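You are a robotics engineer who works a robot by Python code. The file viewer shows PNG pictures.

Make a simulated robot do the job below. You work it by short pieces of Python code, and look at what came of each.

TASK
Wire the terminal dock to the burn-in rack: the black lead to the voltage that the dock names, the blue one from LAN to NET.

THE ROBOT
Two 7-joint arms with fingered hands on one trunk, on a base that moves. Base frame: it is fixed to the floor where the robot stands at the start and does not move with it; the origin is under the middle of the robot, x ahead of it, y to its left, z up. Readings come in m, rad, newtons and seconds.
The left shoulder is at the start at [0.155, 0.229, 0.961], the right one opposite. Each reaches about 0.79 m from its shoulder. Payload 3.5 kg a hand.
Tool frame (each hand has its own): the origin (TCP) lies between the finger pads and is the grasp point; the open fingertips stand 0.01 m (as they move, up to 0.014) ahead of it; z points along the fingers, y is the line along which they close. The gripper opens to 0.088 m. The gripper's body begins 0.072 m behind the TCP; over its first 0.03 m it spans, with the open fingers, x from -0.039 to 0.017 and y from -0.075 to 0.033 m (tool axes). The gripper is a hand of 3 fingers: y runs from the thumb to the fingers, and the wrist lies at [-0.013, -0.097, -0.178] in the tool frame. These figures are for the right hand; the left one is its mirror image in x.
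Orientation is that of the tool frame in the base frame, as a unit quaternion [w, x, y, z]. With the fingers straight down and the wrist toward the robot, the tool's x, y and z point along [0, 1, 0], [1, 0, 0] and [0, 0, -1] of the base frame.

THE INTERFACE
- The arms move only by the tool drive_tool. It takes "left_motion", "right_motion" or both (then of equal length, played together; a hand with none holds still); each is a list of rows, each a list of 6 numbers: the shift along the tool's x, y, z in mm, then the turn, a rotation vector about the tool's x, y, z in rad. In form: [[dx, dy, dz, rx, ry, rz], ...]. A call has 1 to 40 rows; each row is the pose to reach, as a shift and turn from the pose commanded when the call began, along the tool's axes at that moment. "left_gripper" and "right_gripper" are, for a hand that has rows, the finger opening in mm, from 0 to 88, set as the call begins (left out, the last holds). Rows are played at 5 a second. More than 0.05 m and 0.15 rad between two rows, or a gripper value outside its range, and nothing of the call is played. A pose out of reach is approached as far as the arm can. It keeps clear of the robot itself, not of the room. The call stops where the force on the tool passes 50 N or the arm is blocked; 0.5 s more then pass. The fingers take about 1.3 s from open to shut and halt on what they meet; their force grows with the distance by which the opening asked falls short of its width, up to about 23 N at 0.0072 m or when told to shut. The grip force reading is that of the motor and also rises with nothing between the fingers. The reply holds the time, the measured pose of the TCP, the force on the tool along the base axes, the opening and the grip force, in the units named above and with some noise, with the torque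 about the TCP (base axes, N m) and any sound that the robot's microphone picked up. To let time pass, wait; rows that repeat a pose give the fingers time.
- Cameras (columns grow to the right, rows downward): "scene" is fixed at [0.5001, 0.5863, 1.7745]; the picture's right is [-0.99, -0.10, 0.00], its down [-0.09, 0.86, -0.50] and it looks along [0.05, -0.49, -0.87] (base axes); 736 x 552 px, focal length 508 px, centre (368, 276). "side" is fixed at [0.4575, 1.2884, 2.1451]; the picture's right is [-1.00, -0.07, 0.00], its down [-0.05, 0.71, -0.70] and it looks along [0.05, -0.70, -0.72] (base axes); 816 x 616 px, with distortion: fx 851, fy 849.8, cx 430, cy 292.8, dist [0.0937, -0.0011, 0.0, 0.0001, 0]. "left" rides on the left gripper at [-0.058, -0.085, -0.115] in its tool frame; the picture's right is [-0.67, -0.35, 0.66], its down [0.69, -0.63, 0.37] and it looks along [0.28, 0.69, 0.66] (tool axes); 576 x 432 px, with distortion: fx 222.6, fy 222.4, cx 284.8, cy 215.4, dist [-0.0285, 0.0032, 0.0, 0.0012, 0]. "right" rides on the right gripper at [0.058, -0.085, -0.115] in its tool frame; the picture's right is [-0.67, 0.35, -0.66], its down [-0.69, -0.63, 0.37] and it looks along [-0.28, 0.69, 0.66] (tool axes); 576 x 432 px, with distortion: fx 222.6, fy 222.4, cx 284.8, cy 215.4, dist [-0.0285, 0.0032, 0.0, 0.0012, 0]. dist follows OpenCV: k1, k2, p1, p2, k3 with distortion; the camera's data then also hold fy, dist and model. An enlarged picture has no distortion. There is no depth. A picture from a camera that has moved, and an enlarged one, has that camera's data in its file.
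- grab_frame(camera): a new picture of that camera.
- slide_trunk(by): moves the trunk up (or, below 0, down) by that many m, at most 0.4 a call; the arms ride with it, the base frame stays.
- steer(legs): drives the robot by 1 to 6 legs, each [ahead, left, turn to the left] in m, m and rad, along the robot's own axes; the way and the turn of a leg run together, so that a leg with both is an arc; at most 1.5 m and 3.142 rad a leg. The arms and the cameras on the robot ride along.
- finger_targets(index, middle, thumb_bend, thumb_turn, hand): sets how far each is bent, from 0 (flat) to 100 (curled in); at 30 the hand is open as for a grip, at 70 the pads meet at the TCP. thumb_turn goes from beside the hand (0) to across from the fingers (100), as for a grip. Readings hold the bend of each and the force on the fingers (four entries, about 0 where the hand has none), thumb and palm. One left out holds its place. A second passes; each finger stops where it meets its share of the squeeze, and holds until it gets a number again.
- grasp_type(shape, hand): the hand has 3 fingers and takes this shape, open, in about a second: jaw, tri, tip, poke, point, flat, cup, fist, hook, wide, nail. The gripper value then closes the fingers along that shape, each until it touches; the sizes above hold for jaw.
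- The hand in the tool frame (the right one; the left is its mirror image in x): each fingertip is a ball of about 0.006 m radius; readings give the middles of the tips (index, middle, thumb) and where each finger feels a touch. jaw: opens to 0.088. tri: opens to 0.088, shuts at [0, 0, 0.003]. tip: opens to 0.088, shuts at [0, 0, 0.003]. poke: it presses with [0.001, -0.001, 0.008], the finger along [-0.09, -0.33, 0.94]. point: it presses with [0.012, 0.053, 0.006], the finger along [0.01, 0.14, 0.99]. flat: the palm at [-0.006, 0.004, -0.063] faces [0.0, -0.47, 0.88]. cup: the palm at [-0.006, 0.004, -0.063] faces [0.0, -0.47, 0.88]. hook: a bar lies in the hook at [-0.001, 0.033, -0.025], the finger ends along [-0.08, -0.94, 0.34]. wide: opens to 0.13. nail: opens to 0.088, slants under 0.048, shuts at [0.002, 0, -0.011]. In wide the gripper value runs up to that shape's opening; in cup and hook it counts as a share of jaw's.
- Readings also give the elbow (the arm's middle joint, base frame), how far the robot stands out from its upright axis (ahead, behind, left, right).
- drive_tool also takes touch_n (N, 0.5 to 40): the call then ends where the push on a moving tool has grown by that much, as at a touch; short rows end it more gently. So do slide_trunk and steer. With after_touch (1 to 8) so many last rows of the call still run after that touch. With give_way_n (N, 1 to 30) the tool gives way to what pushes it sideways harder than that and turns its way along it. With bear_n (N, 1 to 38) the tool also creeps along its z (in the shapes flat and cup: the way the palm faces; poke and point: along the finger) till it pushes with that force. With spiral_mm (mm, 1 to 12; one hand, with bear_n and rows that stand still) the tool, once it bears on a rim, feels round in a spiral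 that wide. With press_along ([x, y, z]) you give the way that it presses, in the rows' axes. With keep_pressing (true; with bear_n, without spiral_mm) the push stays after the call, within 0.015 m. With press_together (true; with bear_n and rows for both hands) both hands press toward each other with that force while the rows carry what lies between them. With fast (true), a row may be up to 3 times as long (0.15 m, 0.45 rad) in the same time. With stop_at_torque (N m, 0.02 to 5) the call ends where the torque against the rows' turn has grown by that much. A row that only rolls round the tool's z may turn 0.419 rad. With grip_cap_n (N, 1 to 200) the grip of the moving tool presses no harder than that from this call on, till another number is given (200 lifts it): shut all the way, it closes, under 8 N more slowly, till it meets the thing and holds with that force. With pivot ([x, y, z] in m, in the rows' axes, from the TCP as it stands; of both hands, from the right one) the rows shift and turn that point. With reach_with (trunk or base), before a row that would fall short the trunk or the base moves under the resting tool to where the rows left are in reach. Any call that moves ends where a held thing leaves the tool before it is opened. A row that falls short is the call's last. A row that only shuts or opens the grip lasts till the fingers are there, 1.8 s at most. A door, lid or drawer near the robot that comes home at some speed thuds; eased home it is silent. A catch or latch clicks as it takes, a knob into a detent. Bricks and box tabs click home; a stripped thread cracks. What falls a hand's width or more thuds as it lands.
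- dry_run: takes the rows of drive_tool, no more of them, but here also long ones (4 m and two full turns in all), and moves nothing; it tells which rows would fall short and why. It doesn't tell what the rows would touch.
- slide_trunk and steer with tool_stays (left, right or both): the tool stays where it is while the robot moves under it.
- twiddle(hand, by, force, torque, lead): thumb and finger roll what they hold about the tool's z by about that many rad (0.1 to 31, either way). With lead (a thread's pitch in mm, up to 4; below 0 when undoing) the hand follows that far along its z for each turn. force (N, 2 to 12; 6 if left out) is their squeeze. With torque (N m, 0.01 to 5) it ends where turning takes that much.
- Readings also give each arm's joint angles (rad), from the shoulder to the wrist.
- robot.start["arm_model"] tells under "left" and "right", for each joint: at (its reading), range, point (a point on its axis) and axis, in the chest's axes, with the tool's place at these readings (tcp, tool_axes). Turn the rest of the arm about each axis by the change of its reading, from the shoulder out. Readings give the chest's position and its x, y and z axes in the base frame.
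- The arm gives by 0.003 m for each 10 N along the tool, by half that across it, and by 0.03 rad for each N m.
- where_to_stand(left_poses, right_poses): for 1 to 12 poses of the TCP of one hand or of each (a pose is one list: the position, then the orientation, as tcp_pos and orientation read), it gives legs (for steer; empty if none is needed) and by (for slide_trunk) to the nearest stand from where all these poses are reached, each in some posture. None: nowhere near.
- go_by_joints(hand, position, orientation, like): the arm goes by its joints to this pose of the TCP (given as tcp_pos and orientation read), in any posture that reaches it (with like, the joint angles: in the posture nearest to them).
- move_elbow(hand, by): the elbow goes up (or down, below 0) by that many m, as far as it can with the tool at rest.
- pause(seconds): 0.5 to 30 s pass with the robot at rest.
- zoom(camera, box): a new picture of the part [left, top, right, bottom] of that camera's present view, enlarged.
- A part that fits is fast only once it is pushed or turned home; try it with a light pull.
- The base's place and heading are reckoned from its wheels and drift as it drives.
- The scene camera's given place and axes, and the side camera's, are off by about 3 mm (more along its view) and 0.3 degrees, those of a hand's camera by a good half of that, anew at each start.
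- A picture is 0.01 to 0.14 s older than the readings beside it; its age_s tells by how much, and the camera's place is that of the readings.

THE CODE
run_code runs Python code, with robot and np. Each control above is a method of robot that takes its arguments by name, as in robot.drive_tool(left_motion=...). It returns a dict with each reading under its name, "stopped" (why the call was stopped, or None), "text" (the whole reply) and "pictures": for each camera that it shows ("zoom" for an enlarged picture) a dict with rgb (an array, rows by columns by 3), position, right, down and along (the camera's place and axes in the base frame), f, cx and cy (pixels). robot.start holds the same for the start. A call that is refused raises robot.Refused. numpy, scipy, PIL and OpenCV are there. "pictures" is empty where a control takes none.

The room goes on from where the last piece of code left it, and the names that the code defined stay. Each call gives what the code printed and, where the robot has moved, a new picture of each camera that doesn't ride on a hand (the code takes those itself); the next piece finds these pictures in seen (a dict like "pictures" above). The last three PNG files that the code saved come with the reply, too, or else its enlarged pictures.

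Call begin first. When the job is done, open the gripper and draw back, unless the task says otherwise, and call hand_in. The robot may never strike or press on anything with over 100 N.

Request:
begin()

```text
The code runs in /workdir/runs/start0.
time: 0.0
left_tcp_pos: [0.4309, 0.1971, 1.1007]
left_orientation: [0.001, 0.706, 0.708, -0.001]
left_ft_force: [0.5, -0.8, -0.8]
left_moment: [-0.03, -0.01, -0.02]
left_finger_gap: 0.0877
left_finger_force: 0.0
left_shape: jaw
left_bend: [30.0, 30.0, 30.0, 97.0]
left_finger forces: [0.0, 0.0, 0.0, 0.0, 0.1, 0.1]
left_fingertips: [[-0.0049, 0.0487, 0.0016], [0.0103, 0.0504, 0.0033], [0.0004, -0.051, 0.0009]]
left_joint angles: [2.691, 1.482, -1.124, 2.011, 2.796, -2.4, 2.089]
left_elbow: [0.2816, 0.444, 1.1294]
right_tcp_pos: [0.4289, -0.1472, 1.1052]
right_orientation: [-0.001, 0.707, 0.707, -0.001]
right_ft_force: [-0.8, 0.5, 0.2]
right_moment: [0.01, 0.03, 0.0]
right_finger_gap: 0.0876
right_finger_force: 0.1
right_shape: jaw
right_bend: [30.0, 30.0, 30.0, 97.0]
right_finger forces: [0.0, 0.0, 0.1, 0.0, 0.0, 0.0]
right_fingertips: [[0.0053, 0.0486, 0.0019], [-0.0091, 0.0496, 0.0026], [0.0001, -0.0504, 0.0009]]
right_joint angles: [2.77, 1.337, -1.19, 1.976, -2.124, 2.361, -2.731]
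right_elbow: [0.2997, -0.4137, 1.1524]
trunk travel left (down, up): [-0.05, 0.405]
robot x, y, heading: [-0.0001, 0.0014, -0.001]
stands out: [0.495, 0.247, 0.516, 0.481]
chest position: [0.0995, 0.0005, 0.9475]
chest axes: [[0.9082, -0.0001, -0.4186], [0.0, 1.0, -0.0002], [0.4186, 0.0002, 0.9082]]
at 0 s; pictures: scene, side
```

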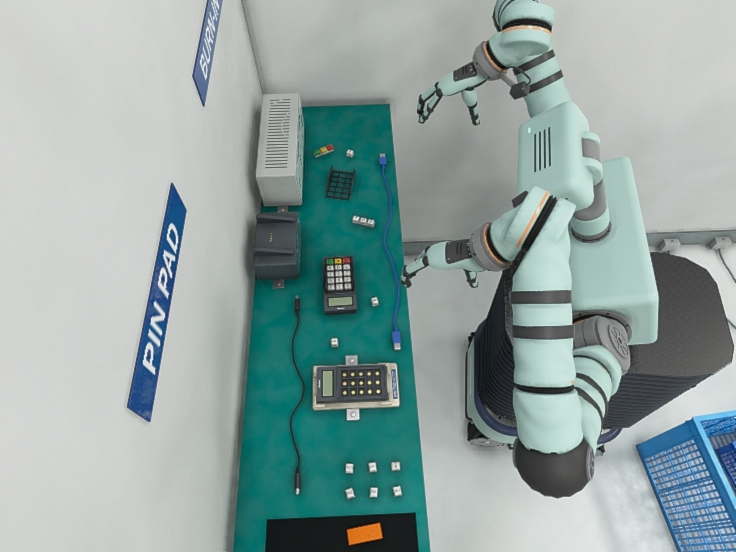

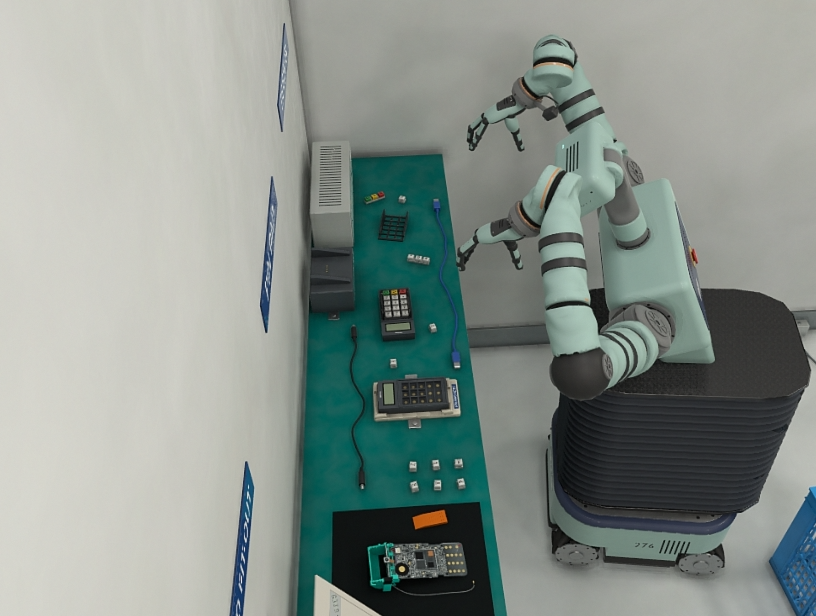

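```python
from PIL import Image
import json
print(robot.start.keys())
print(robot.start["arm_model"])
def save(p,name):
    Image.fromarray(np.asarray(p['rgb']).astype(np.uint8)).save(name)
r=robot.grab_frame(camera='left'); save(r['pictures']['left'],'l.png')
r=robot.grab_frame(camera='right'); save(r['pictures']['right'],'r.png')
r=robot.zoom(camera='scene',box=[230,80,430,320]); save(r['pictures']['zoom'],'z.png')
print({k:v for k,v in r['pictures']['zoom'].items() if k!='rgb'})
print(r['text'])
```

```text
dict_keys(['stopped', 'text', 'time', 'left_tcp_pos', 'left_orientation', 'left_ft_force', 'left_moment', 'left_finger_gap', 'left_finger_force', 'left_shape', 'left_bend', 'left_finger forces', 'left_fingertips', 'left_joint angles', 'left_elbow', 'right_tcp_pos', 'right_orientation', 'right_ft_force', 'right_moment', 'right_finger_gap', 'right_finger_force', 'right_shape', 'right_bend', 'right_finger forces', 'right_fingertips', 'right_joint angles', 'right_elbow', 'trunk travel left (down, up)', 'robot x, y, heading', 'stands out', 'chest position', 'chest axes', 'pictures', 'arm_model'])
{'left': {'at': [2.69095, 1.48161, -1.12382, 2.01027, 2.79672, -2.40018, 2.08916], 'range': [[-1.15192, 2.96706], [-0.40143, 2.56563], [-2.56563, 2.56563], [0.03491, 2.51327], [-2.86234, 2.86234], [-2.86234, 2.86234], [-3.00197, 3.00197]], 'point': [[0.0355, 0.1728, -0.0001], [0.044, 0.229, 0.0361], [0.0587, 0.2998, 0.0904], [0.0921, 0.4473, 0.24], [0.0872, 0.3798, 0.308], [0.0686, 0.2087, 0.3983], [0.1172, 0.2087, 0.3725]], 'axis': [[0.0014, -0.9553, -0.2957], [-0.902, -0.1288, 0.412], [-0.1625, -0.7828, -0.6006], [0.9863, -0.147, -0.0753], [0.0957, 0.8802, -0.4648], [-0.7953, 0.428, -0.4293], [-0.8826, 0.0001, 0.4701]], 'slides': [False, False, False, False, False, False, False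], 'tcp': [0.2315, 0.196, 0.278], 'tool_axes': [[-0.0006, 1.0, -0.0013], [0.9066, 0.001, 0.422], [0.422, -0.0009, -0.9066]]}, 'right': {'at': [2.76984, 1.33779, -1.18979, 1.97536, -2.12476, 2.36143, -2.73179], 'range': [[-1.15192, 2.96706], [-0.40143, 2.56563], [-2.56563, 2.56563], [0.03491, 2.51327], [-2.86234, 2.86234], [-2.86234, 2.86234], [-3.00197, 3.00197]], 'point': [[0.0355, -0.1732, -0.0001], [0.0426, -0.2292, 0.0366], [0.059, -0.2909, 0.1006], [0.0956, -0.4144, 0.2699], [0.0882, -0.3401, 0.3302], [0.0637, -0.1608, 0.4013], [0.1122, -0.1608, 0.3754]], 'axis': [[-0.0012, -0.9554, 0.2954], [0.9332, -0.1072, -0.343], [0.1815, -0.683, 0.7075], [-0.9816, -0.1692, 0.0886], [-0.1259, 0.9221, 0.366], [0.2784, 0.7947, -0.5395], [0.8822, 0.0007, -0.4708]], 'slides': [False, False, False, False, False, False, False], 'tcp': [0.2265, -0.148, 0.2809], 'tool_axes': [[-0.0005, 1.0, 0.0005], [0.9069, 0.0002, 0.4213], [0.4213, 0.0007, -0.9069]]}}
{'position': array([0.5001, 0.5863, 1.7745]), 'right': array([-0.9945, -0.1046,  0.    ]), 'down': array([-0.0907,  0.8626, -0.4977]), 'along': array([ 0.0521, -0.495 , -0.8673]), 'f': 1169.1, 'cx': 455.4, 'cy': 450.8, 'age_s': 0.117}
2.30 times; it has an f, cx and cy of its own
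at 0 s; pictures: l.png, r.png, z.png
```

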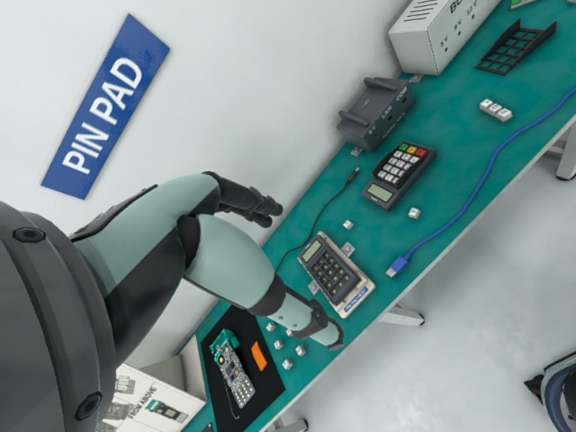

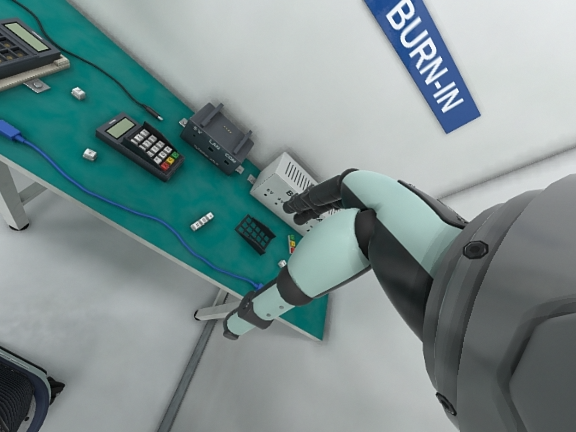

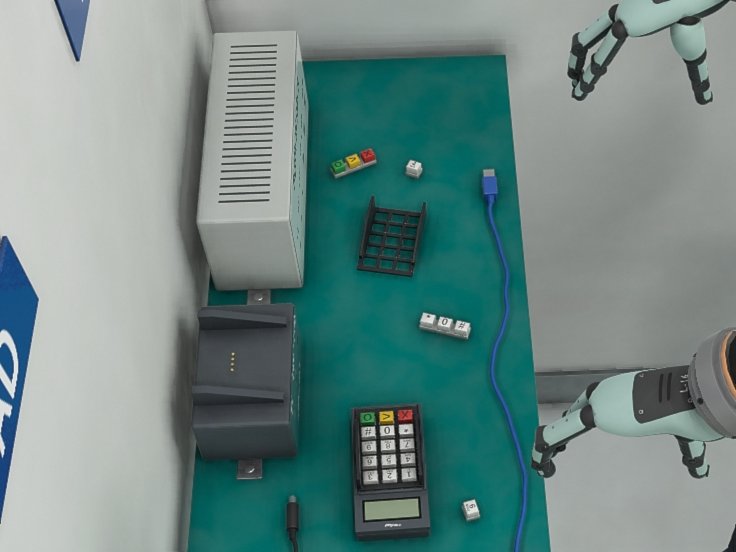

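```python
r=robot.zoom(camera='right',box=[160,85,280,195]); save(r['pictures']['zoom'],'z1.png'); zr=r['pictures']['zoom']
r=robot.zoom(camera='left',box=[320,60,440,170]); save(r['pictures']['zoom'],'z2.png'); zl=r['pictures']['zoom']
r=robot.zoom(camera='left',box=[380,0,520,105]); save(r['pictures']['zoom'],'z3.png'); zl2=r['pictures']['zoom']
for z in (zr,zl,zl2): print({k:v for k,v in z.items() if k!='rgb'}, z['rgb'].shape)
```

```text
{'position': array([ 0.3427, -0.0897,  1.2202]), 'right': array([ 0.3491, -0.6698,  0.6553]), 'down': array([-0.6303, -0.6854, -0.3648]), 'along': array([ 0.6935, -0.2857, -0.6614]), 'f': 860.2, 'cx': 543.5, 'cy': 514.1, 'age_s': 0.113} (435, 576, 3)
{'position': array([0.3463, 0.1395, 1.2158]), 'right': array([-0.3476, -0.6712, -0.6548]), 'down': array([-0.6312,  0.6838, -0.3659]), 'along': array([ 0.6934,  0.286 , -0.6614]), 'f': 851.1, 'cx': -82.9, 'cy': 609.2, 'age_s': 0.136} (435, 576, 3)
{'position': array([0.3463, 0.1395, 1.2158]), 'right': array([-0.3476, -0.6712, -0.6548]), 'down': array([-0.6312,  0.6838, -0.3659]), 'along': array([ 0.6934,  0.286 , -0.6614]), 'f': 849.2, 'cx': -364.1, 'cy': 861.1, 'age_s': 0.136} (435, 576, 3)
at 0 s; pictures: z1.png, z2.png, z3.png
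```

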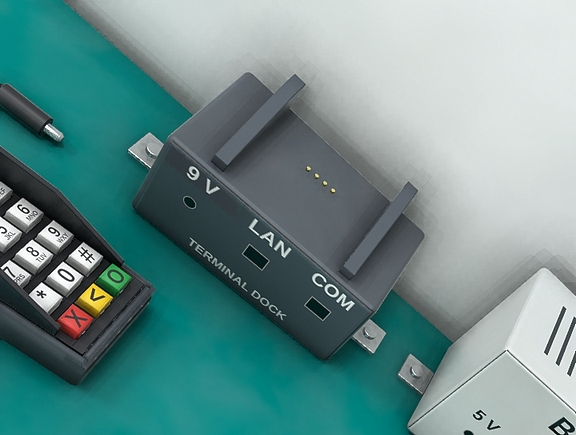

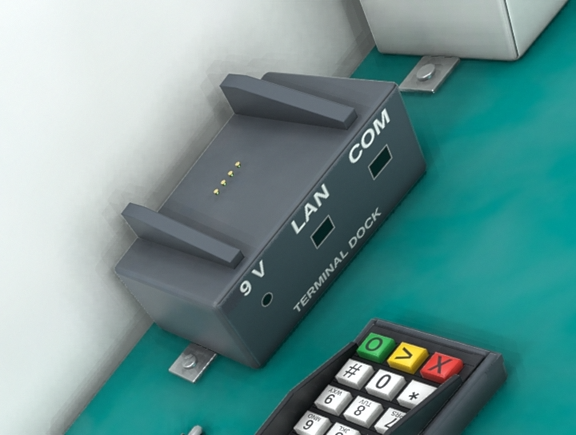

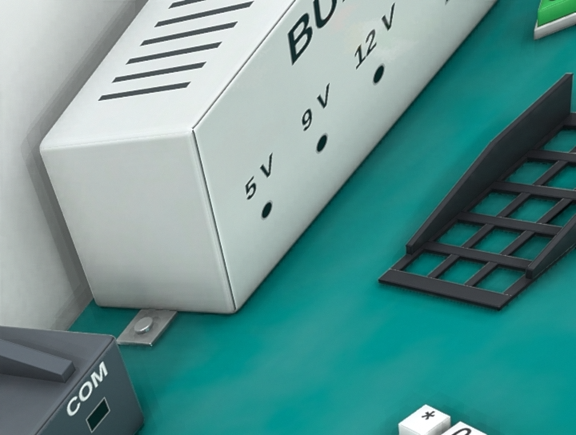

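```python
import cv2
from scipy.spatial.transform import Rotation as Rot
np.set_printoptions(precision=4,suppress=True,linewidth=160)
def ray(p,u,v):
    fx=p['f']; fy=p.get('fy',fx)
    if p.get('dist') is not None and np.any(np.array(p['dist'])!=0):
        K=np.array([[fx,0,p['cx']],[0,fy,p['cy']],[0,0,1.]])
        x,y=cv2.undistortPoints(np.array([[[u,v]]],float),K,np.array(p['dist'],float))[0,0]
    else:
        x=(u-p['cx'])/fx; y=(v-p['cy'])/fy
    d=np.array(p['along'])+x*np.array(p['right'])+y*np.array(p['down'])
    return np.array(p['position'],float), d/np.linalg.norm(d)
def proj(p,X):
    d=np.array(X,float)-np.array(p['position'])
    c=np.array([d@np.array(p['right']),d@np.array(p['down']),d@np.array(p['along'])])
    fx=p['f']; fy=p.get('fy',fx)
    K=np.array([[fx,0,p['cx']],[0,fy,p['cy']],[0,0,1.]])
    dist=np.array(p['dist'],float) if p.get('dist') is not None else np.zeros(5)
    return cv2.projectPoints(c.reshape(1,1,3),np.zeros(3),np.zeros(3),K,dist)[0].ravel()
def tri(*obs):
    A=np.zeros((3,3));b=np.zeros(3);rs=[]
    for p,u,v in obs:
        o,d=ray(p,u,v); M=np.eye(3)-np.outer(d,d); A+=M;b+=M@o; rs.append((o,M))
    X=np.linalg.solve(A,b)
    return X,[round(float(np.linalg.norm(M@(X-o)))*1000,1) for o,M in rs]
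def onplane(p,u,v,axis,val):
    o,d=ray(p,u,v); return o+d*(val-o[axis])/d[axis]
print('dock 9V',tri((zr,190,202),(zl,267,299)))
print('dock LAN',tri((zr,256,257),(zl,323,231)))
print('dock COM',tri((zr,317,308),(zl,380,161)))
print('bolt',tri((zr,152,148),(zl,189,361)))
print('bolt2',tri((zr,415,370),(zl,427,71)))
def Z(cam,box,name=None):
    r=robot.zoom(camera=cam,box=[int(b) for b in box]); p=r['pictures']['zoom']
    if name: save(p,name)
    return p
s1=Z('scene',[350,130,420,190],'z1.png')
s2=Z('scene',[360,310,430,370],'z2.png')
s3=Z('left',[370,235,440,290],'z3.png')
```

```text
dock 9V (array([0.7188, 0.0253, 0.835 ]), [0.2, 0.2])
dock LAN (array([ 0.7239, -0.0185,  0.8364]), [0.3, 0.3])
dock COM (array([ 0.729 , -0.0616,  0.8378]), [0.5, 0.5])
bolt (array([0.7576, 0.0708, 0.8051]), [0.5, 0.5])
bolt2 (array([ 0.7828, -0.1314,  0.8094]), [0.4, 0.4])
at 0 s; pictures: z1.png, z2.png, z3.png
```

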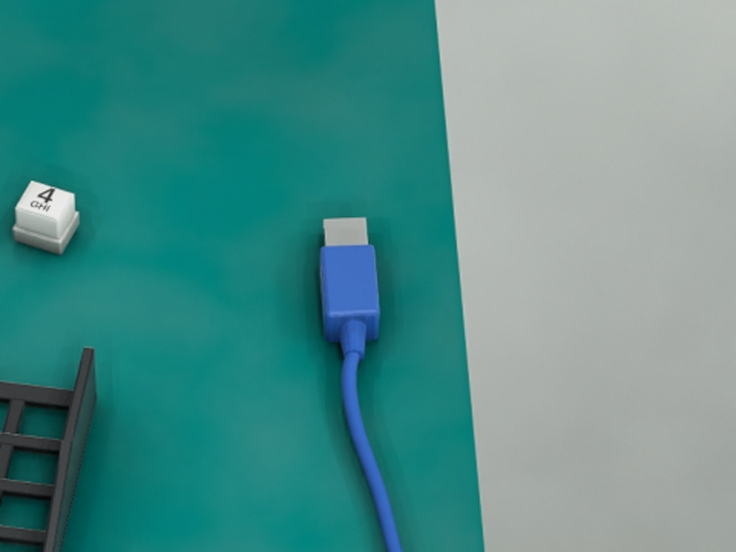

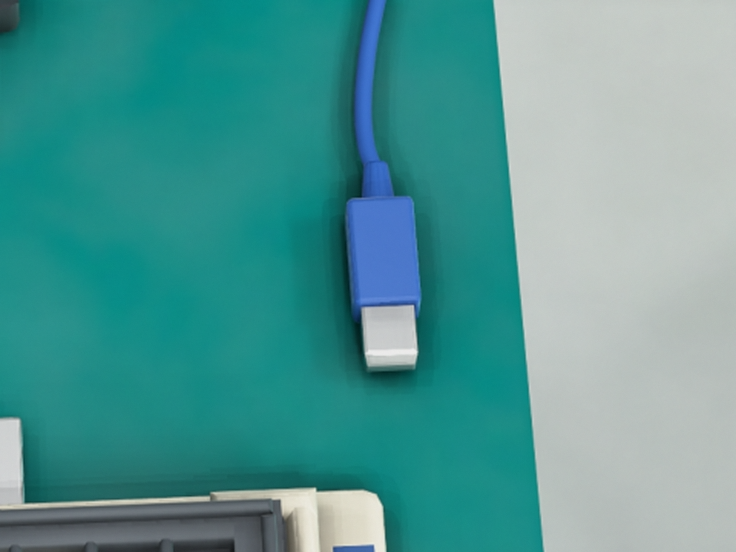

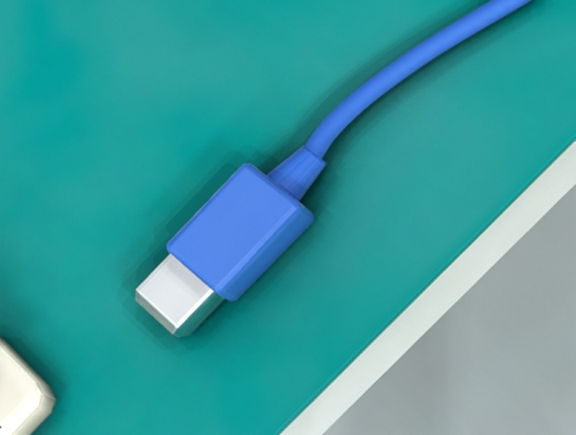

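```python
print('blueL top front-left',tri((s2,357,305),(s3,167,247)))
print('blueL top front-right',tri((s2,417,303),(s3,218,291)))
print('blueL top back-left',tri((s2,349,199),(s3,247,164)))
print('blueL top back-right',tri((s2,411,197),(s3,300,205)))
print('blade fl',tri((s2,365,349),(s3,138,290)))
print('blade fr',tri((s2,416,348),(s3,178,325)))
b1=Z('scene',[270,285,325,330],'z1.png')
b2=Z('scene',[270,460,325,505],'z2.png')
b3=Z('right',[125,85,185,135],'z3.png')
```

```text
blueL top front-left (array([0.4904, 0.1878, 0.814 ]), [1.2, 1.2])
blueL top front-right (array([0.4772, 0.1856, 0.8131]), [1.1, 1.1])
blueL top back-left (array([0.494 , 0.1631, 0.8146]), [1.0, 1.0])
blueL top back-right (array([0.4805, 0.161 , 0.8146]), [1.3, 1.3])
blade fl (array([0.4874, 0.1983, 0.814 ]), [0.7, 0.7])
blade fr (array([0.4765, 0.1966, 0.8137]), [0.9, 0.9])
at 0 s; pictures: z1.png, z2.png, z3.png
```

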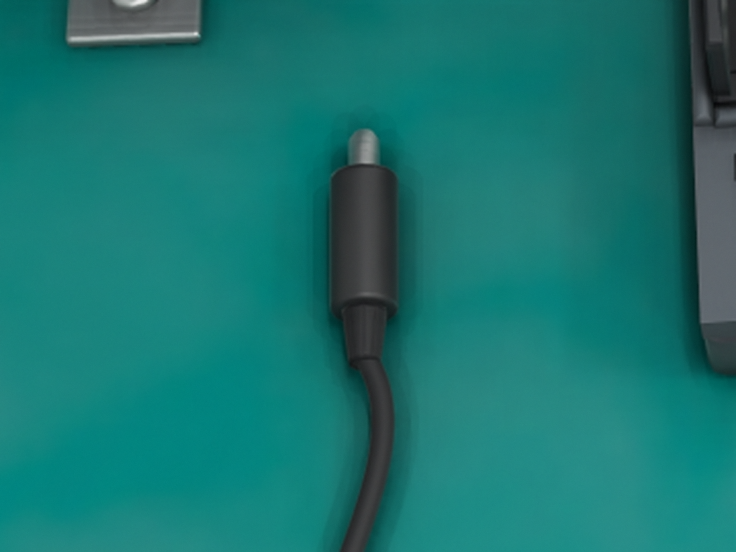

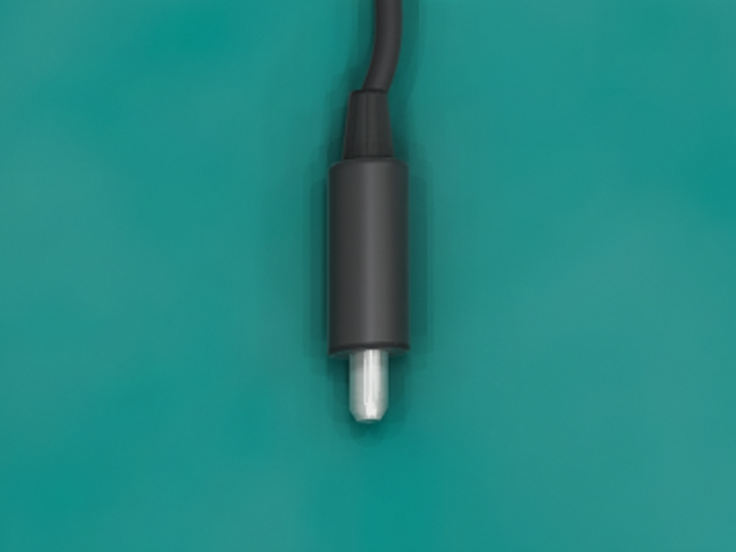

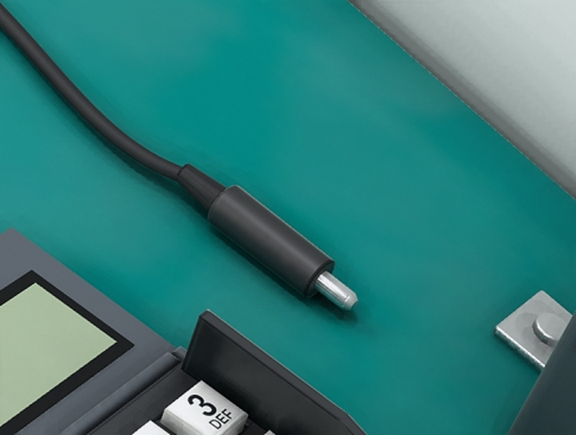

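```python
print('black A tip',tri((b1,364,133),(b3,352,302)))
print('black A boot end',tri((b1,364,360),(b3,184,174)))
print('black A body front',tri((b1,364,175),(b3,318,278)))
for nm,p,pts in [('A',b1,[(364,130),(364,180),(364,310),(364,360),(330,240),(398,240)]),('B',b2,[(369,421),(369,345),(369,163),(370,92),(329,250),(409,250)])]:
    for q in pts: print(nm,q,onplane(p,*q,2,0.806))
for q in [(346,218),(347,245),(351,317),(321,248),(375,246)]: print('blueR',q,onplane(s1,*q,2,0.813))
def ortho(p,z,xr=(0.40,0.90),yr=(-0.55,0.60),res=0.001):
    xs=np.arange(xr[1],xr[0],-res); ys=np.arange(yr[1],yr[0],-res)
    Y,X=np.meshgrid(ys,xs)
    P=np.stack([X,Y,np.full_like(X,z)],-1)-np.array(p['position'])
    c=np.stack([P@np.array(p['right']),P@np.array(p['down']),P@np.array(p['along'])],-1)
    x=c[...,0]/c[...,2];y=c[...,1]/c[...,2]
    if p.get('dist') is not None:
        k1,k2,p1,p2,k3=p['dist']; r2=x*x+y*y; s=1+k1*r2+k2*r2*r2+k3*r2**3
        x,y=x*s+2*p1*x*y+p2*(r2+2*x*x), y*s+p1*(r2+2*y*y)+2*p2*x*y
    u=(p['f']*x+p['cx']).astype(np.float32); v=(p.get('fy',p['f'])*y+p['cy']).astype(np.float32)
    im=cv2.remap(np.asarray(p['rgb']).astype(np.uint8),u,v,cv2.INTER_CUBIC)
    for yy in np.arange(np.ceil(yr[0]*10)/10,yr[1],0.1):
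        c_=int(round((yr[1]-yy)/res)); cv2.line(im,(c_,0),(c_,im.shape[0]),(255,255,0),1); cv2.putText(im,'%.1f'%yy,(c_+2,12),0,0.4,(255,0,0),1)
    for xx in np.arange(np.ceil(xr[0]*10)/10,xr[1],0.1):
        r_=int(round((xr[1]-xx)/res)); cv2.line(im,(0,r_),(im.shape[1],r_),(255,255,0),1); cv2.putText(im,'%.1f'%xx,(2,r_-2),0,0.4,(255,0,0),1)
    return im
big=Z('scene',[200,80,460,520])
Image.fromarray(ortho(big,0.803)).save('o.png')
start_scene=big
```

```text
black A tip (array([0.7068, 0.0966, 0.8071]), [3.1, 3.1])
black A boot end (array([0.6994, 0.1396, 0.806 ]), [3.0, 3.0])
black A body front (array([0.7051, 0.105 , 0.807 ]), [2.8, 2.8])
A (364, 130) [0.7046 0.0978 0.806 ]
A (364, 180) [0.7029 0.1075 0.806 ]
A (364, 310) [0.6985 0.1323 0.806 ]
A (364, 360) [0.6969 0.1417 0.806 ]
A (330, 240) [0.7067 0.1196 0.806 ]
A (398, 240) [0.695  0.1184 0.806 ]
B (369, 421) [0.6353 0.4877 0.806 ]
B (369, 345) [0.6371 0.4777 0.806 ]
B (369, 163) [0.6414 0.4532 0.806 ]
B (370, 92) [0.6429 0.4435 0.806 ]
B (329, 250) [0.6451 0.4656 0.806 ]
B (409, 250) [0.6335 0.4644 0.806 ]
blueR (346, 218) [ 0.5584 -0.3212  0.813 ]
blueR (347, 245) [ 0.5573 -0.3113  0.813 ]
blueR (351, 317) [ 0.5538 -0.2855  0.813 ]
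blueR (321, 248) [ 0.5642 -0.3095  0.813 ]
blueR (375, 246) [ 0.5496 -0.3118  0.813 ]
at 0 s; pictures: o.png
```

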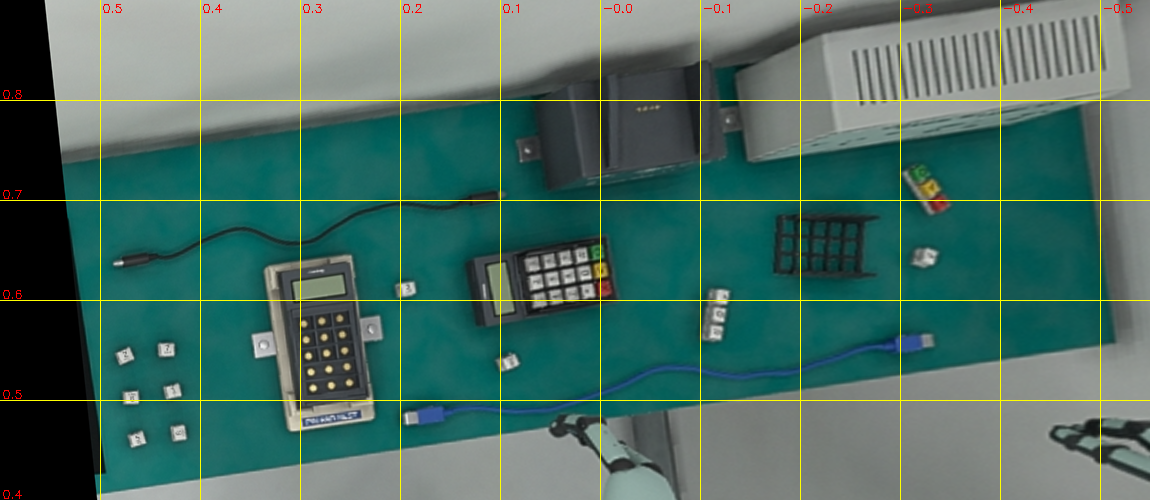

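```python
S={'r':robot.start}
def upd(r):
    if 'left_tcp_pos' in r: S['r']=r
    return r
def q2R(q): return Rot.from_quat([q[1],q[2],q[3],q[0]]).as_matrix()
def R2q(R):
    q=Rot.from_matrix(R).as_quat(); return [float(q[3]),float(q[0]),float(q[1]),float(q[2])]
def pose(h,r=None):
    r=r or S['r']; return np.array(r[h+'_tcp_pos'],float), q2R(r[h+'_orientation'])
def show(h=None,r=None):
    r=r or S['r']
    for k in ([h] if h else ['left','right']):
        p,R=pose(k,r)
        print(k,'p',p,'x',R[:,0].round(3),'y',R[:,1].round(3),'F',r[k+'_ft_force'],'gap',r[k+'_finger_gap'],'gf',r[k+'_finger_force'],'ff',r[k+'_finger forces'])
    if r.get('stopped'): print('STOPPED',r['stopped'])
def row(p0,R0,p,R):
    return [float(v) for v in list(R0.T@(np.array(p)-p0)*1000)+list(Rot.from_matrix(R0.T@R).as_rotvec())]
def interp(pa,Ra,pb,Rb,n):
    rv=Rot.from_matrix(Ra.T@Rb).as_rotvec()
    return [(pa+(np.array(pb)-pa)*t, Ra@Rot.from_rotvec(rv*t).as_matrix()) for t in np.linspace(0,1,n+1)[1:]]
def nsteps(pa,Ra,pb,Rb,step,rot):
    return max(1,int(np.ceil(max(np.linalg.norm(np.array(pb)-pa)/step,np.linalg.norm(Rot.from_matrix(Ra.T@Rb).as_rotvec())/rot))))
def move(L=None,Rr=None,step=0.025,rot=0.1,dry=False,hold=0,**kw):
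    tg={h:t for h,t in (('left',L),('right',Rr)) if t is not None}
    cur={h:pose(h) for h in tg}
    tg={h:(np.array(t[0],float) if t[0] is not None else cur[h][0], t[1] if t[1] is not None else cur[h][1]) for h,t in tg.items()}
    n=max(nsteps(*cur[h],*tg[h],step,rot) for h in tg)
    n=min(n,40-hold)
    a={}
    for h in tg:
        rows=[row(*cur[h],p,R) for p,R in interp(*cur[h],*tg[h],n)]
        a[h+'_motion']=rows+[rows[-1]]*hold
    if dry:
        r=robot.dry_run(**a); print(r['text']); return r
    r=upd(robot.drive_tool(**a,**kw))
    if r['stopped']: print('STOPPED:',r['stopped'])
    return r
def grip(h,mm,n=1,**kw):
    return upd(robot.drive_tool(**{h+'_motion':[[0]*6]*n,h+'_gripper':mm},**kw))
for sh in ['jaw','tri','tip','nail']:
    upd(robot.grasp_type(shape=sh,hand='right'))
    for g in [30,12]:
        r=grip('right',g,3)
        print(sh,g,r['right_finger_gap'],r['right_fingertips'],r['right_bend'])
print(r['text'])
print(r['pictures'].keys())
```

```text
jaw 30 0.0291 [[0.0043, 0.0212, 0.0035], [-0.0081, 0.0206, 0.0033], [-0.0001, -0.0208, 0.003]] [56.0, 57.0, 57.0, 100.0]
jaw 12 0.0111 [[0.0049, 0.0106, 0.0036], [-0.0086, 0.0113, 0.0027], [-0.0002, -0.0109, 0.0017]] [66.0, 66.0, 66.0, 100.0]
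tri 30 0.0286 [[0.0082, 0.0208, 0.0035], [-0.0092, 0.0204, 0.0033], [0.0002, -0.0203, 0.0033]] [56.0, 57.0, 57.0, 100.0]
tri 12 0.0109 [[0.0066, 0.0119, 0.0045], [-0.0081, 0.012, 0.0033], [-0.0001, -0.0133, 0.0021]] [64.0, 65.0, 65.0, 100.0]
tip 30 0.0275 [[-0.0003, 0.0213, 0.0036], [-0.008, -0.003, -0.0395], [-0.0002, -0.0208, 0.003]] [55.0, 93.0, 58.0, 100.0]
tip 12 0.0101 [[0.0003, 0.0115, 0.0029], [-0.0076, -0.0031, -0.0406], [0.0002, -0.0123, 0.0025]] [64.0, 93.0, 65.0, 100.0]
nail 30 0.0291 [[0.0009, 0.0202, -0.0103], [-0.0081, -0.0028, -0.0387], [0.0006, -0.0208, -0.0108]] [67.0, 93.0, 49.0, 100.0]
nail 12 0.0116 [[0.0021, 0.0116, -0.01], [-0.0071, -0.0034, -0.0401], [0.0022, -0.013, -0.0105]] [73.0, 93.0, 50.0, 100.0]
time: 17.7
left_tcp_pos: [0.4307, 0.1972, 1.1004]
left_orientation: [0.001, 0.706, 0.708, -0.002]
left_ft_force: [-0.3, 0.1, -0.5]
left_mean force: [0.0, 0.03, 0.09]
left_moment: [-0.03, -0.01, -0.02]
left_finger_gap: 0.0877
left_finger_force: 0.1
left_shape: jaw
left_bend: [30.0, 30.0, 30.0, 97.0]
left_finger forces: [0.0, 0.0, 0.1, 0.1, 0.0, 0.0]
left_fingertips: [[-0.0049, 0.0487, 0.0016], [0.0103, 0.0504, 0.0033], [0.0004, -0.051, 0.0009]]
left_joint angles: [2.691, 1.482, -1.124, 2.011, 2.798, -2.4, 2.089]
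left_elbow: [0.2836, 0.449, 1.1277]
right_tcp_pos: [0.4258, -0.147, 1.1054]
right_orientation: [-0.001, 0.707, 0.707, -0.001]
right_ft_force: [-0.1, -0.7, -0.1]
right_mean force: [0.03, 0.17, 0.01]
right_moment: [0.01, 0.05, 0.02]
right_finger_gap: 0.0116
right_finger_force: 0.1
right_shape: nail
right_bend: [73.0, 93.0, 50.0, 100.0]
right_finger forces: [0.0, 0.1, 0.0, 0.0, 0.1, 0.0]
right_fingertips: [[0.0021, 0.0116, -0.01], [-0.0071, -0.0034, -0.0401], [0.0022, -0.013, -0.0105]]
right_joint angles: [2.775, 1.337, -1.19, 1.972, -2.124, 2.365, -2.735]
right_elbow: [0.2982, -0.4118, 1.154]
right joints allow a turn about the tool's z of: [0.524, -0.349]
trunk travel left (down, up): [-0.05, 0.405]
robot x, y, heading: [-0.0001, 0.0014, -0.001]
stands out: [0.495, 0.247, 0.516, 0.481]
chest position: [0.0995, 0.0005, 0.9475]
chest axes: [[0.9082, -0.0001, -0.4186], [0.0, 1.0, -0.0002], [0.4186, 0.0002, 0.9082]]
dict_keys([])
at 18 s; pictures: scene, side
```

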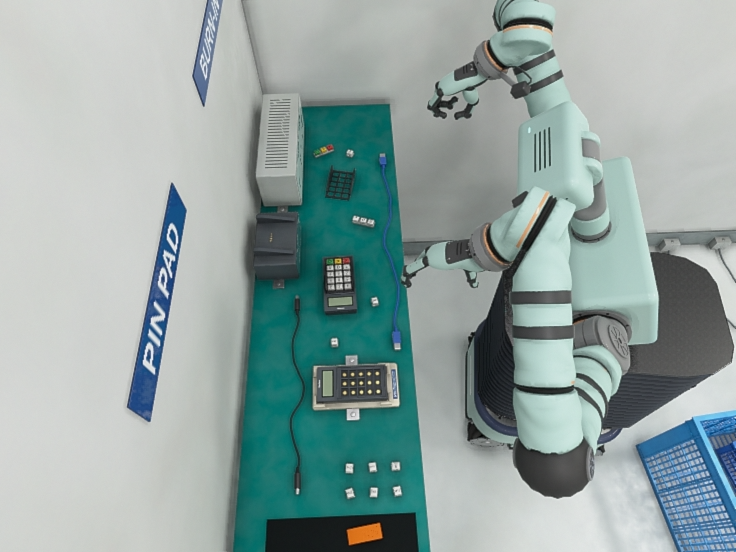

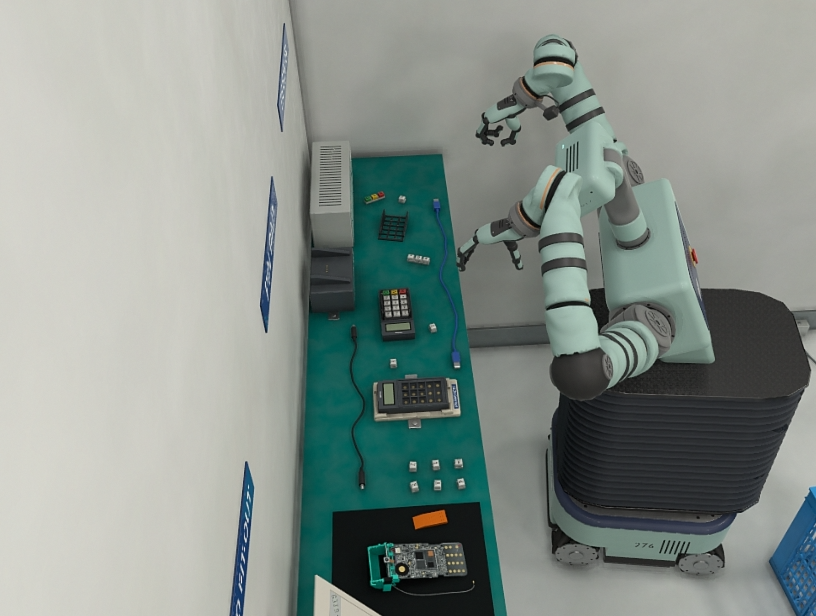

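```python
upd(robot.grasp_type(shape='jaw',hand='right'))
grip('right',12,2)
UP=np.array([0,0,1.])
def ori(h,head_deg,tilt_deg):
    a=np.array([np.cos(np.radians(head_deg)),np.sin(np.radians(head_deg)),0]); t=np.radians(tilt_deg)
    z=a*np.sin(t)-UP*np.cos(t); x=(a*np.cos(t)+UP*np.sin(t))*(1 if h=='left' else -1)
    return np.stack([x,np.cross(z,x),z],1)
def P7(p,R): return [float(v) for v in p]+R2q(R)
show()
for tilt in (15,30):
    print('--- tilt',tilt)
    print('R insert 9V'); move(Rr=([0.735,-0.21,0.84],ori('right',8,tilt)),dry=True)
    print('R insert NET'); move(Rr=([0.755,-0.35,0.84],ori('right',8,tilt)),dry=True)
    print('R pick A'); move(Rr=([0.70,0.12,0.81],ori('right',-81,tilt)),dry=True)
    print('L insert 9V'); move(L=([0.70,0.025,0.84],ori('left',8,tilt)),dry=True)
    print('L pick B'); move(L=([0.64,0.465,0.81],ori('left',100,tilt)),dry=True)
    print('L pick blue'); move(L=([0.485,0.175,0.81],ori('left',98,tilt)),dry=True)
    print('R pick blue'); move(Rr=([0.555,-0.298,0.81],ori('right',-82,tilt)),dry=True)
```

```text
left p [0.4307 0.1972 1.1004] x [-0.003  1.    -0.004] y [ 1.     0.003 -0.001] F [-0.1, 0.3, 0.0] gap 0.0877 gf 0.1 ff [0.1, 0.1, 0.0, 0.0, 0.1, 0.0]
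right p [ 0.4258 -0.147   1.1054] x [0. 1. 0.] y [ 1.     0.    -0.003] F [-0.5, 0.6, -0.6] gap 0.0118 gf 0.1 ff [0.0, 0.0, 0.0, 0.0, 0.1, 0.0]
--- tilt 15
R insert 9V
right hand would fall short: row 6, 7, 8, 9, 10, 11, 12, 13, 14, 15, 16, 17, 18 (row 6: joint 7 at its end (1 is at the shoulder); short by 0.007 m and 0.035 rad; another posture of the arm reaches the last pose; with reach_with the robot looks for a place from which the rows are in reach)
right fingertips at the last pose, as now bent (base frame): [[0.731, -0.199, 0.836], [0.744, -0.197, 0.84], [0.738, -0.223, 0.839]]
R insert NET
right hand would fall short: row 5, 6, 7, 8, 9, 10, 11, 12, 13, 14, 15, 16, 17, 18, 19 (row 5: joint 7 at its end (1 is at the shoulder); short by 0.008 m and 0.035 rad; no clear posture reaches the last pose from here; it does with the base 0.1 m ahead and 0.0 to the left; it does with the tool turned by [0.07, -0.524, 0.0] rad about the base axes; with reach_with the robot looks for a place from which the rows are in reach)
right fingertips at the last pose, as now bent (base frame): [[0.751, -0.339, 0.836], [0.764, -0.337, 0.84], [0.759, -0.363, 0.839]]
R pick A
every row is in reach
right fingertips at the last pose, as now bent (base frame): [[0.712, 0.125, 0.806], [0.715, 0.112, 0.81], [0.688, 0.117, 0.809]]
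L insert 9V
every row is in reach
left fingertips at the last pose, as now bent (base frame): [[0.701, -0.025, 0.837], [0.715, -0.024, 0.84], [0.692, 0.074, 0.84]]
L pick B
every row is in reach
left fingertips at the last pose, as now bent (base frame): [[0.689, 0.469, 0.809], [0.687, 0.482, 0.812], [0.591, 0.456, 0.811]]
L pick blue
every row is in reach
left fingertips at the last pose, as now bent (base frame): [[0.533, 0.177, 0.808], [0.532, 0.191, 0.81], [0.435, 0.168, 0.81]]
R pick blue
every row is in reach
right fingertips at the last pose, as now bent (base frame): [[0.568, -0.293, 0.806], [0.569, -0.307, 0.809], [0.543, -0.301, 0.809]]
--- tilt 30
R insert 9V
right hand would fall short: row 7, 8, 9, 10, 11, 12, 13, 14, 15, 16, 17, 18 (row 7: joint 1, 7 at its end (1 is at the shoulder); short by 0.01 m and 0.052 rad; another posture of the arm reaches the last pose; with reach_with the robot looks for a place from which the rows are in reach)
right fingertips at the last pose, as now bent (base frame): [[0.732, -0.199, 0.835], [0.744, -0.197, 0.842], [0.739, -0.223, 0.84]]
R insert NET
right hand would fall short: row 6, 7, 8, 9, 10, 11, 12, 13, 14, 15, 16, 17, 18, 19 (row 6: joint 7 at its end (1 is at the shoulder); short by 0.02 m and 0.07 rad; another posture of the arm reaches the last pose; with reach_with the robot looks for a place from which the rows are in reach)
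right fingertips at the last pose, as now bent (base frame): [[0.752, -0.339, 0.835], [0.764, -0.337, 0.842], [0.759, -0.363, 0.839]]
R pick A
right hand would fall short: row 18, 19, 20 (row 18: the arm would meet the robot's body; short by 0.012 m and 0.017 rad; no clear posture reaches the last pose from here; it does with the base 0.1 m ahead and 0.0 to the left; it does with the tool turned by [0.419, -0.262, 0.192] rad about the base axes; with reach_with the robot looks for a place from which the rows are in reach)
right fingertips at the last pose, as now bent (base frame): [[0.713, 0.124, 0.805], [0.715, 0.112, 0.812], [0.688, 0.116, 0.81]]
L insert 9V
every row is in reach
left fingertips at the last pose, as now bent (base frame): [[0.702, -0.025, 0.836], [0.715, -0.024, 0.843], [0.693, 0.074, 0.84]]
L pick B
every row is in reach
left fingertips at the last pose, as now bent (base frame): [[0.689, 0.47, 0.808], [0.688, 0.482, 0.814], [0.591, 0.456, 0.811]]
L pick blue
every row is in reach
left fingertips at the last pose, as now bent (base frame): [[0.533, 0.178, 0.807], [0.533, 0.191, 0.813], [0.435, 0.168, 0.81]]
R pick blue
every row is in reach
right fingertips at the last pose, as now bent (base frame): [[0.568, -0.295, 0.805], [0.569, -0.307, 0.812], [0.544, -0.301, 0.809]]
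at 21 s; pictures: scene, side
```

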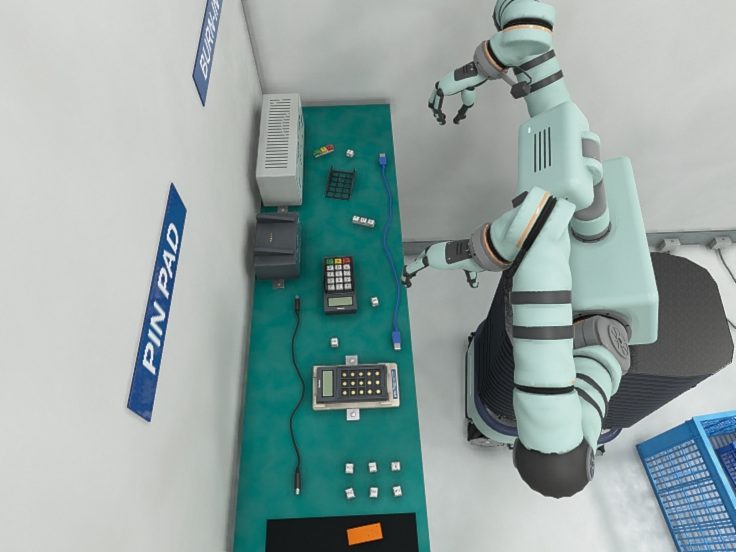

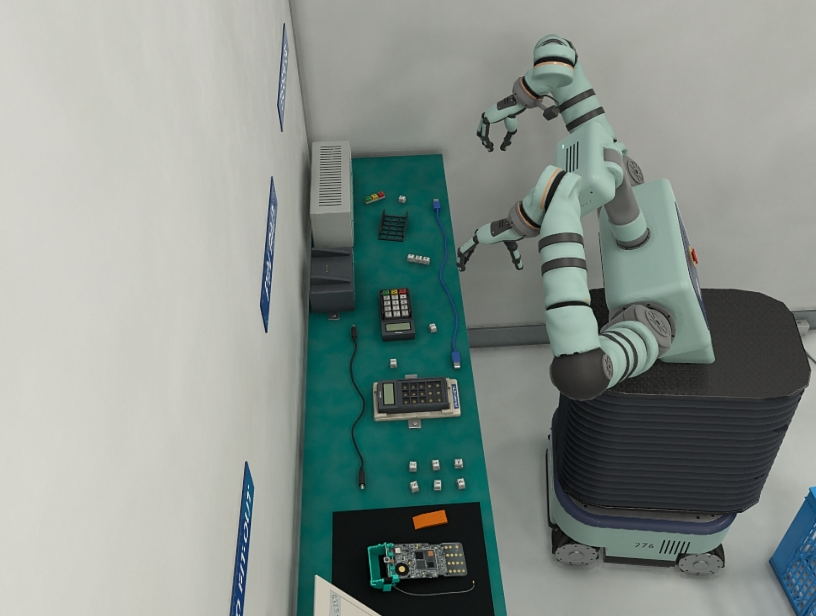

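```python
from scipy.optimize import least_squares
AM=robot.start['arm_model']
def chest(r=None):
    r=r or S['r']; return np.array(r['chest position']), np.array(r['chest axes']).T
def fk(h,q,ch=None,pts=False):
    m=AM[h]; c,C=ch or chest()
    R=np.eye(3); t=np.zeros(3); P=[]
    for i in range(7):
        a=np.array(m['axis'][i]); a/=np.linalg.norm(a); p=np.array(m['point'][i])
        P.append(c+C@(R@p+t))
        Ri=Rot.from_rotvec(a*(q[i]-m['at'][i])).as_matrix()
        t=R@(p-Ri@p)+t; R=R@Ri
    p=c+C@(R@np.array(m['tcp'])+t); Rt=C@R@np.array(m['tool_axes']).T
    return (p,Rt,np.array(P)) if pts else (p,Rt)
for h in ('left','right'):
    p,R,P=fk(h,S['r'][h+'_joint angles'],pts=True); print(p,pose(h)[0]); print(P)
def ik(h,p,R,q0,ch=None,w=0.002):
    lo,hi=np.array(AM[h]['range']).T; q0=np.clip(q0,lo+1e-3,hi-1e-3)
    def f(q):
        pp,RR=fk(h,q,ch); return np.r_[(pp-p),0.2*Rot.from_matrix(R.T@RR).as_rotvec(),w*(q-q0)]
    s=least_squares(f,q0,bounds=(lo,hi),max_nfev=60)
    return s.x,np.linalg.norm(s.fun[:6])
def margin(h,q):
    lo,hi=np.array(AM[h]['range']).T; return np.minimum(q-lo,hi-q)
def sols(h,p,R,ch=None,n=30,seed=0):
    rng=np.random.default_rng(seed); lo,hi=np.array(AM[h]['range']).T; out=[]
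    for i in range(n):
        q,e=ik(h,np.array(p),R,rng.uniform(lo,hi),ch,w=0.0003)
        if e<0.001: out.append(q)
    out.sort(key=lambda q:(np.sign(q[5]),q[2]))
    for q in out: print(q.round(2),'m',margin(h,q).min().round(2),'elbow',fk(h,q,ch,True)[2][3].round(2))
    return out
import time
t=time.time()
print('R insert 9V'); _=sols('right',[0.735,-0.21,0.84],ori('right',8,20),n=25)
print('R pick A'); _=sols('right',[0.70,0.12,0.81],ori('right',-81,20),n=25)
print(time.time()-t)
for px in [(467,335),(466,440),(470,395)]: print(onplane(robot.start['pictures']['scene'],*px,2,0.2))
```

```text
[0.4258 0.1965 1.1028] [0.4307 0.1972 1.1004]
[[0.1317 0.1733 0.9325]
 [0.1546 0.2295 0.9618]
 [0.1906 0.3003 1.005 ]
 [0.2835 0.4479 1.1268]
 [0.3075 0.3804 1.1906]
 [0.3285 0.2093 1.2803]
 [0.3617 0.2093 1.2365]]
[ 0.4217 -0.1473  1.1095] [ 0.4258 -0.147   1.1054]
[[ 0.1317 -0.1727  0.9326]
 [ 0.1534 -0.2287  0.963 ]
 [ 0.195  -0.2903  1.0145]
 [ 0.2987 -0.4136  1.1534]
 [ 0.3169 -0.3394  1.2116]
 [ 0.3241 -0.1603  1.2869]
 [ 0.3573 -0.1603  1.2431]]
R insert 9V
[ 2.33  0.97 -2.24  0.93 -2.86 -1.28 -1.56] m 0.0 elbow [ 0.42 -0.34  1.06]
[ 2.33  0.97 -2.24  0.93 -2.86 -1.28 -1.56] m 0.0 elbow [ 0.42 -0.34  1.06]
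[ 2.33  0.97 -2.24  0.93 -2.86 -1.28 -1.56] m 0.0 elbow [ 0.42 -0.34  1.06]
[ 1.63  0.78 -0.34  0.92  2.13 -1.98 -0.81] m 0.73 elbow [ 0.44 -0.35  0.9 ]
[ 1.61  0.72 -0.2   0.92  2.05 -2.08 -0.76] m 0.78 elbow [ 0.44 -0.33  0.89]
[ 1.6   0.67 -0.1   0.92  2.   -2.15 -0.74] m 0.71 elbow [ 0.44 -0.33  0.89]
[ 1.7   0.32  0.68  0.92  1.53 -2.71 -0.6 ] m 0.15 elbow [ 0.45 -0.24  0.88]
[ 1.71  0.31  0.72  0.92  1.5  -2.73 -0.61] m 0.13 elbow [ 0.46 -0.23  0.88]
[ 2.4   0.32  2.46  0.92 -0.94 -1.9  -1.81] m 0.1 elbow [ 0.44 -0.19  1.05]
[ 2.43  0.36  2.57  0.92 -1.07 -1.83 -1.84] m 0.0 elbow [ 0.44 -0.2   1.06]
[ 2.38  0.93 -2.39  0.92 -0.28  1.28  0.8 ] m 0.17 elbow [ 0.42 -0.33  1.07]
[ 2.01  1.05 -1.47  0.93 -1.15  1.42  1.12] m 0.9 elbow [ 0.42 -0.38  1.  ]
[ 1.91  1.03 -1.26  0.93 -1.34  1.49  1.15] m 0.9 elbow [ 0.42 -0.38  0.98]
[ 1.63  0.78 -0.35  0.92 -2.3   1.97  1.04] m 0.56 elbow [ 0.44 -0.35  0.9 ]
[ 1.61  0.73 -0.22  0.92 -2.47  2.06  0.98] m 0.4 elbow [ 0.44 -0.34  0.89]
[ 1.81  0.21  1.01  0.93  1.88  2.8  -0.04] m 0.06 elbow [ 0.46 -0.21  0.9 ]
[ 2.17  0.16  1.84  0.93  1.32  2.37 -0.07] m 0.5 elbow [ 0.45 -0.17  0.99]
R pick A
[ 2.45 -0.1  -2.42  0.5   2.5  -1.27  1.12] m 0.15 elbow [ 0.39 -0.04  1.01]
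[ 2.29 -0.01 -1.75  0.51  1.85 -1.5   1.25] m 0.39 elbow [ 0.41 -0.06  0.99]
[ 2.09 -0.06 -0.95  0.5   1.12 -1.75  1.22] m 0.34 elbow [ 0.41 -0.07  0.95]
[ 2.04 -0.1  -0.7   0.5   0.88 -1.79  1.18] m 0.3 elbow [ 0.41 -0.06  0.94]
[ 2.01 -0.14 -0.55  0.5   0.72 -1.81  1.14] m 0.26 elbow [ 0.41 -0.06  0.93]
[ 2.01 -0.14 -0.54  0.5   0.72 -1.81  1.14] m 0.26 elbow [ 0.41 -0.06  0.93]
[ 2.01 -0.15 -0.51  0.5   0.68 -1.81  1.13] m 0.26 elbow [ 0.4  -0.06  0.93]
[ 1.97 -0.27  0.01  0.49  0.15 -1.78  0.98] m 0.13 elbow [ 0.39 -0.04  0.92]
[ 2.47 -0.4   2.54  0.5  -2.3  -1.18  0.73] m 0.0 elbow [ 0.36 -0.    0.99]
[ 2.48 -0.4   2.57  0.5  -2.33 -1.17  0.73] m 0.0 elbow [ 0.36 -0.    0.99]
[ 2.3  -0.01 -1.77  0.51 -2.14  1.49 -2.76] m 0.24 elbow [ 0.41 -0.06  0.99]
[ 2.25 -0.01 -1.6   0.51 -2.35  1.56 -2.8 ] m 0.2 elbow [ 0.41 -0.07  0.99]
[ 2.14 -0.03 -1.16  0.5  -2.86  1.7  -2.93] m 0.0 elbow [ 0.41 -0.07  0.96]
[ 1.98 -0.31  0.15  0.49  2.06  1.76  3.  ] m 0.0 elbow [ 0.39 -0.03  0.92]
[ 1.99 -0.36  0.37  0.49  1.87  1.71  2.97] m 0.03 elbow [ 0.38 -0.03  0.92]
7.586300373077393
[ 0.2412 -0.1205  0.2   ]
[0.2414 0.2235 0.2   ]
[0.2301 0.0837 0.2   ]
at 21 s; pictures: none, as the robot has not moved
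```

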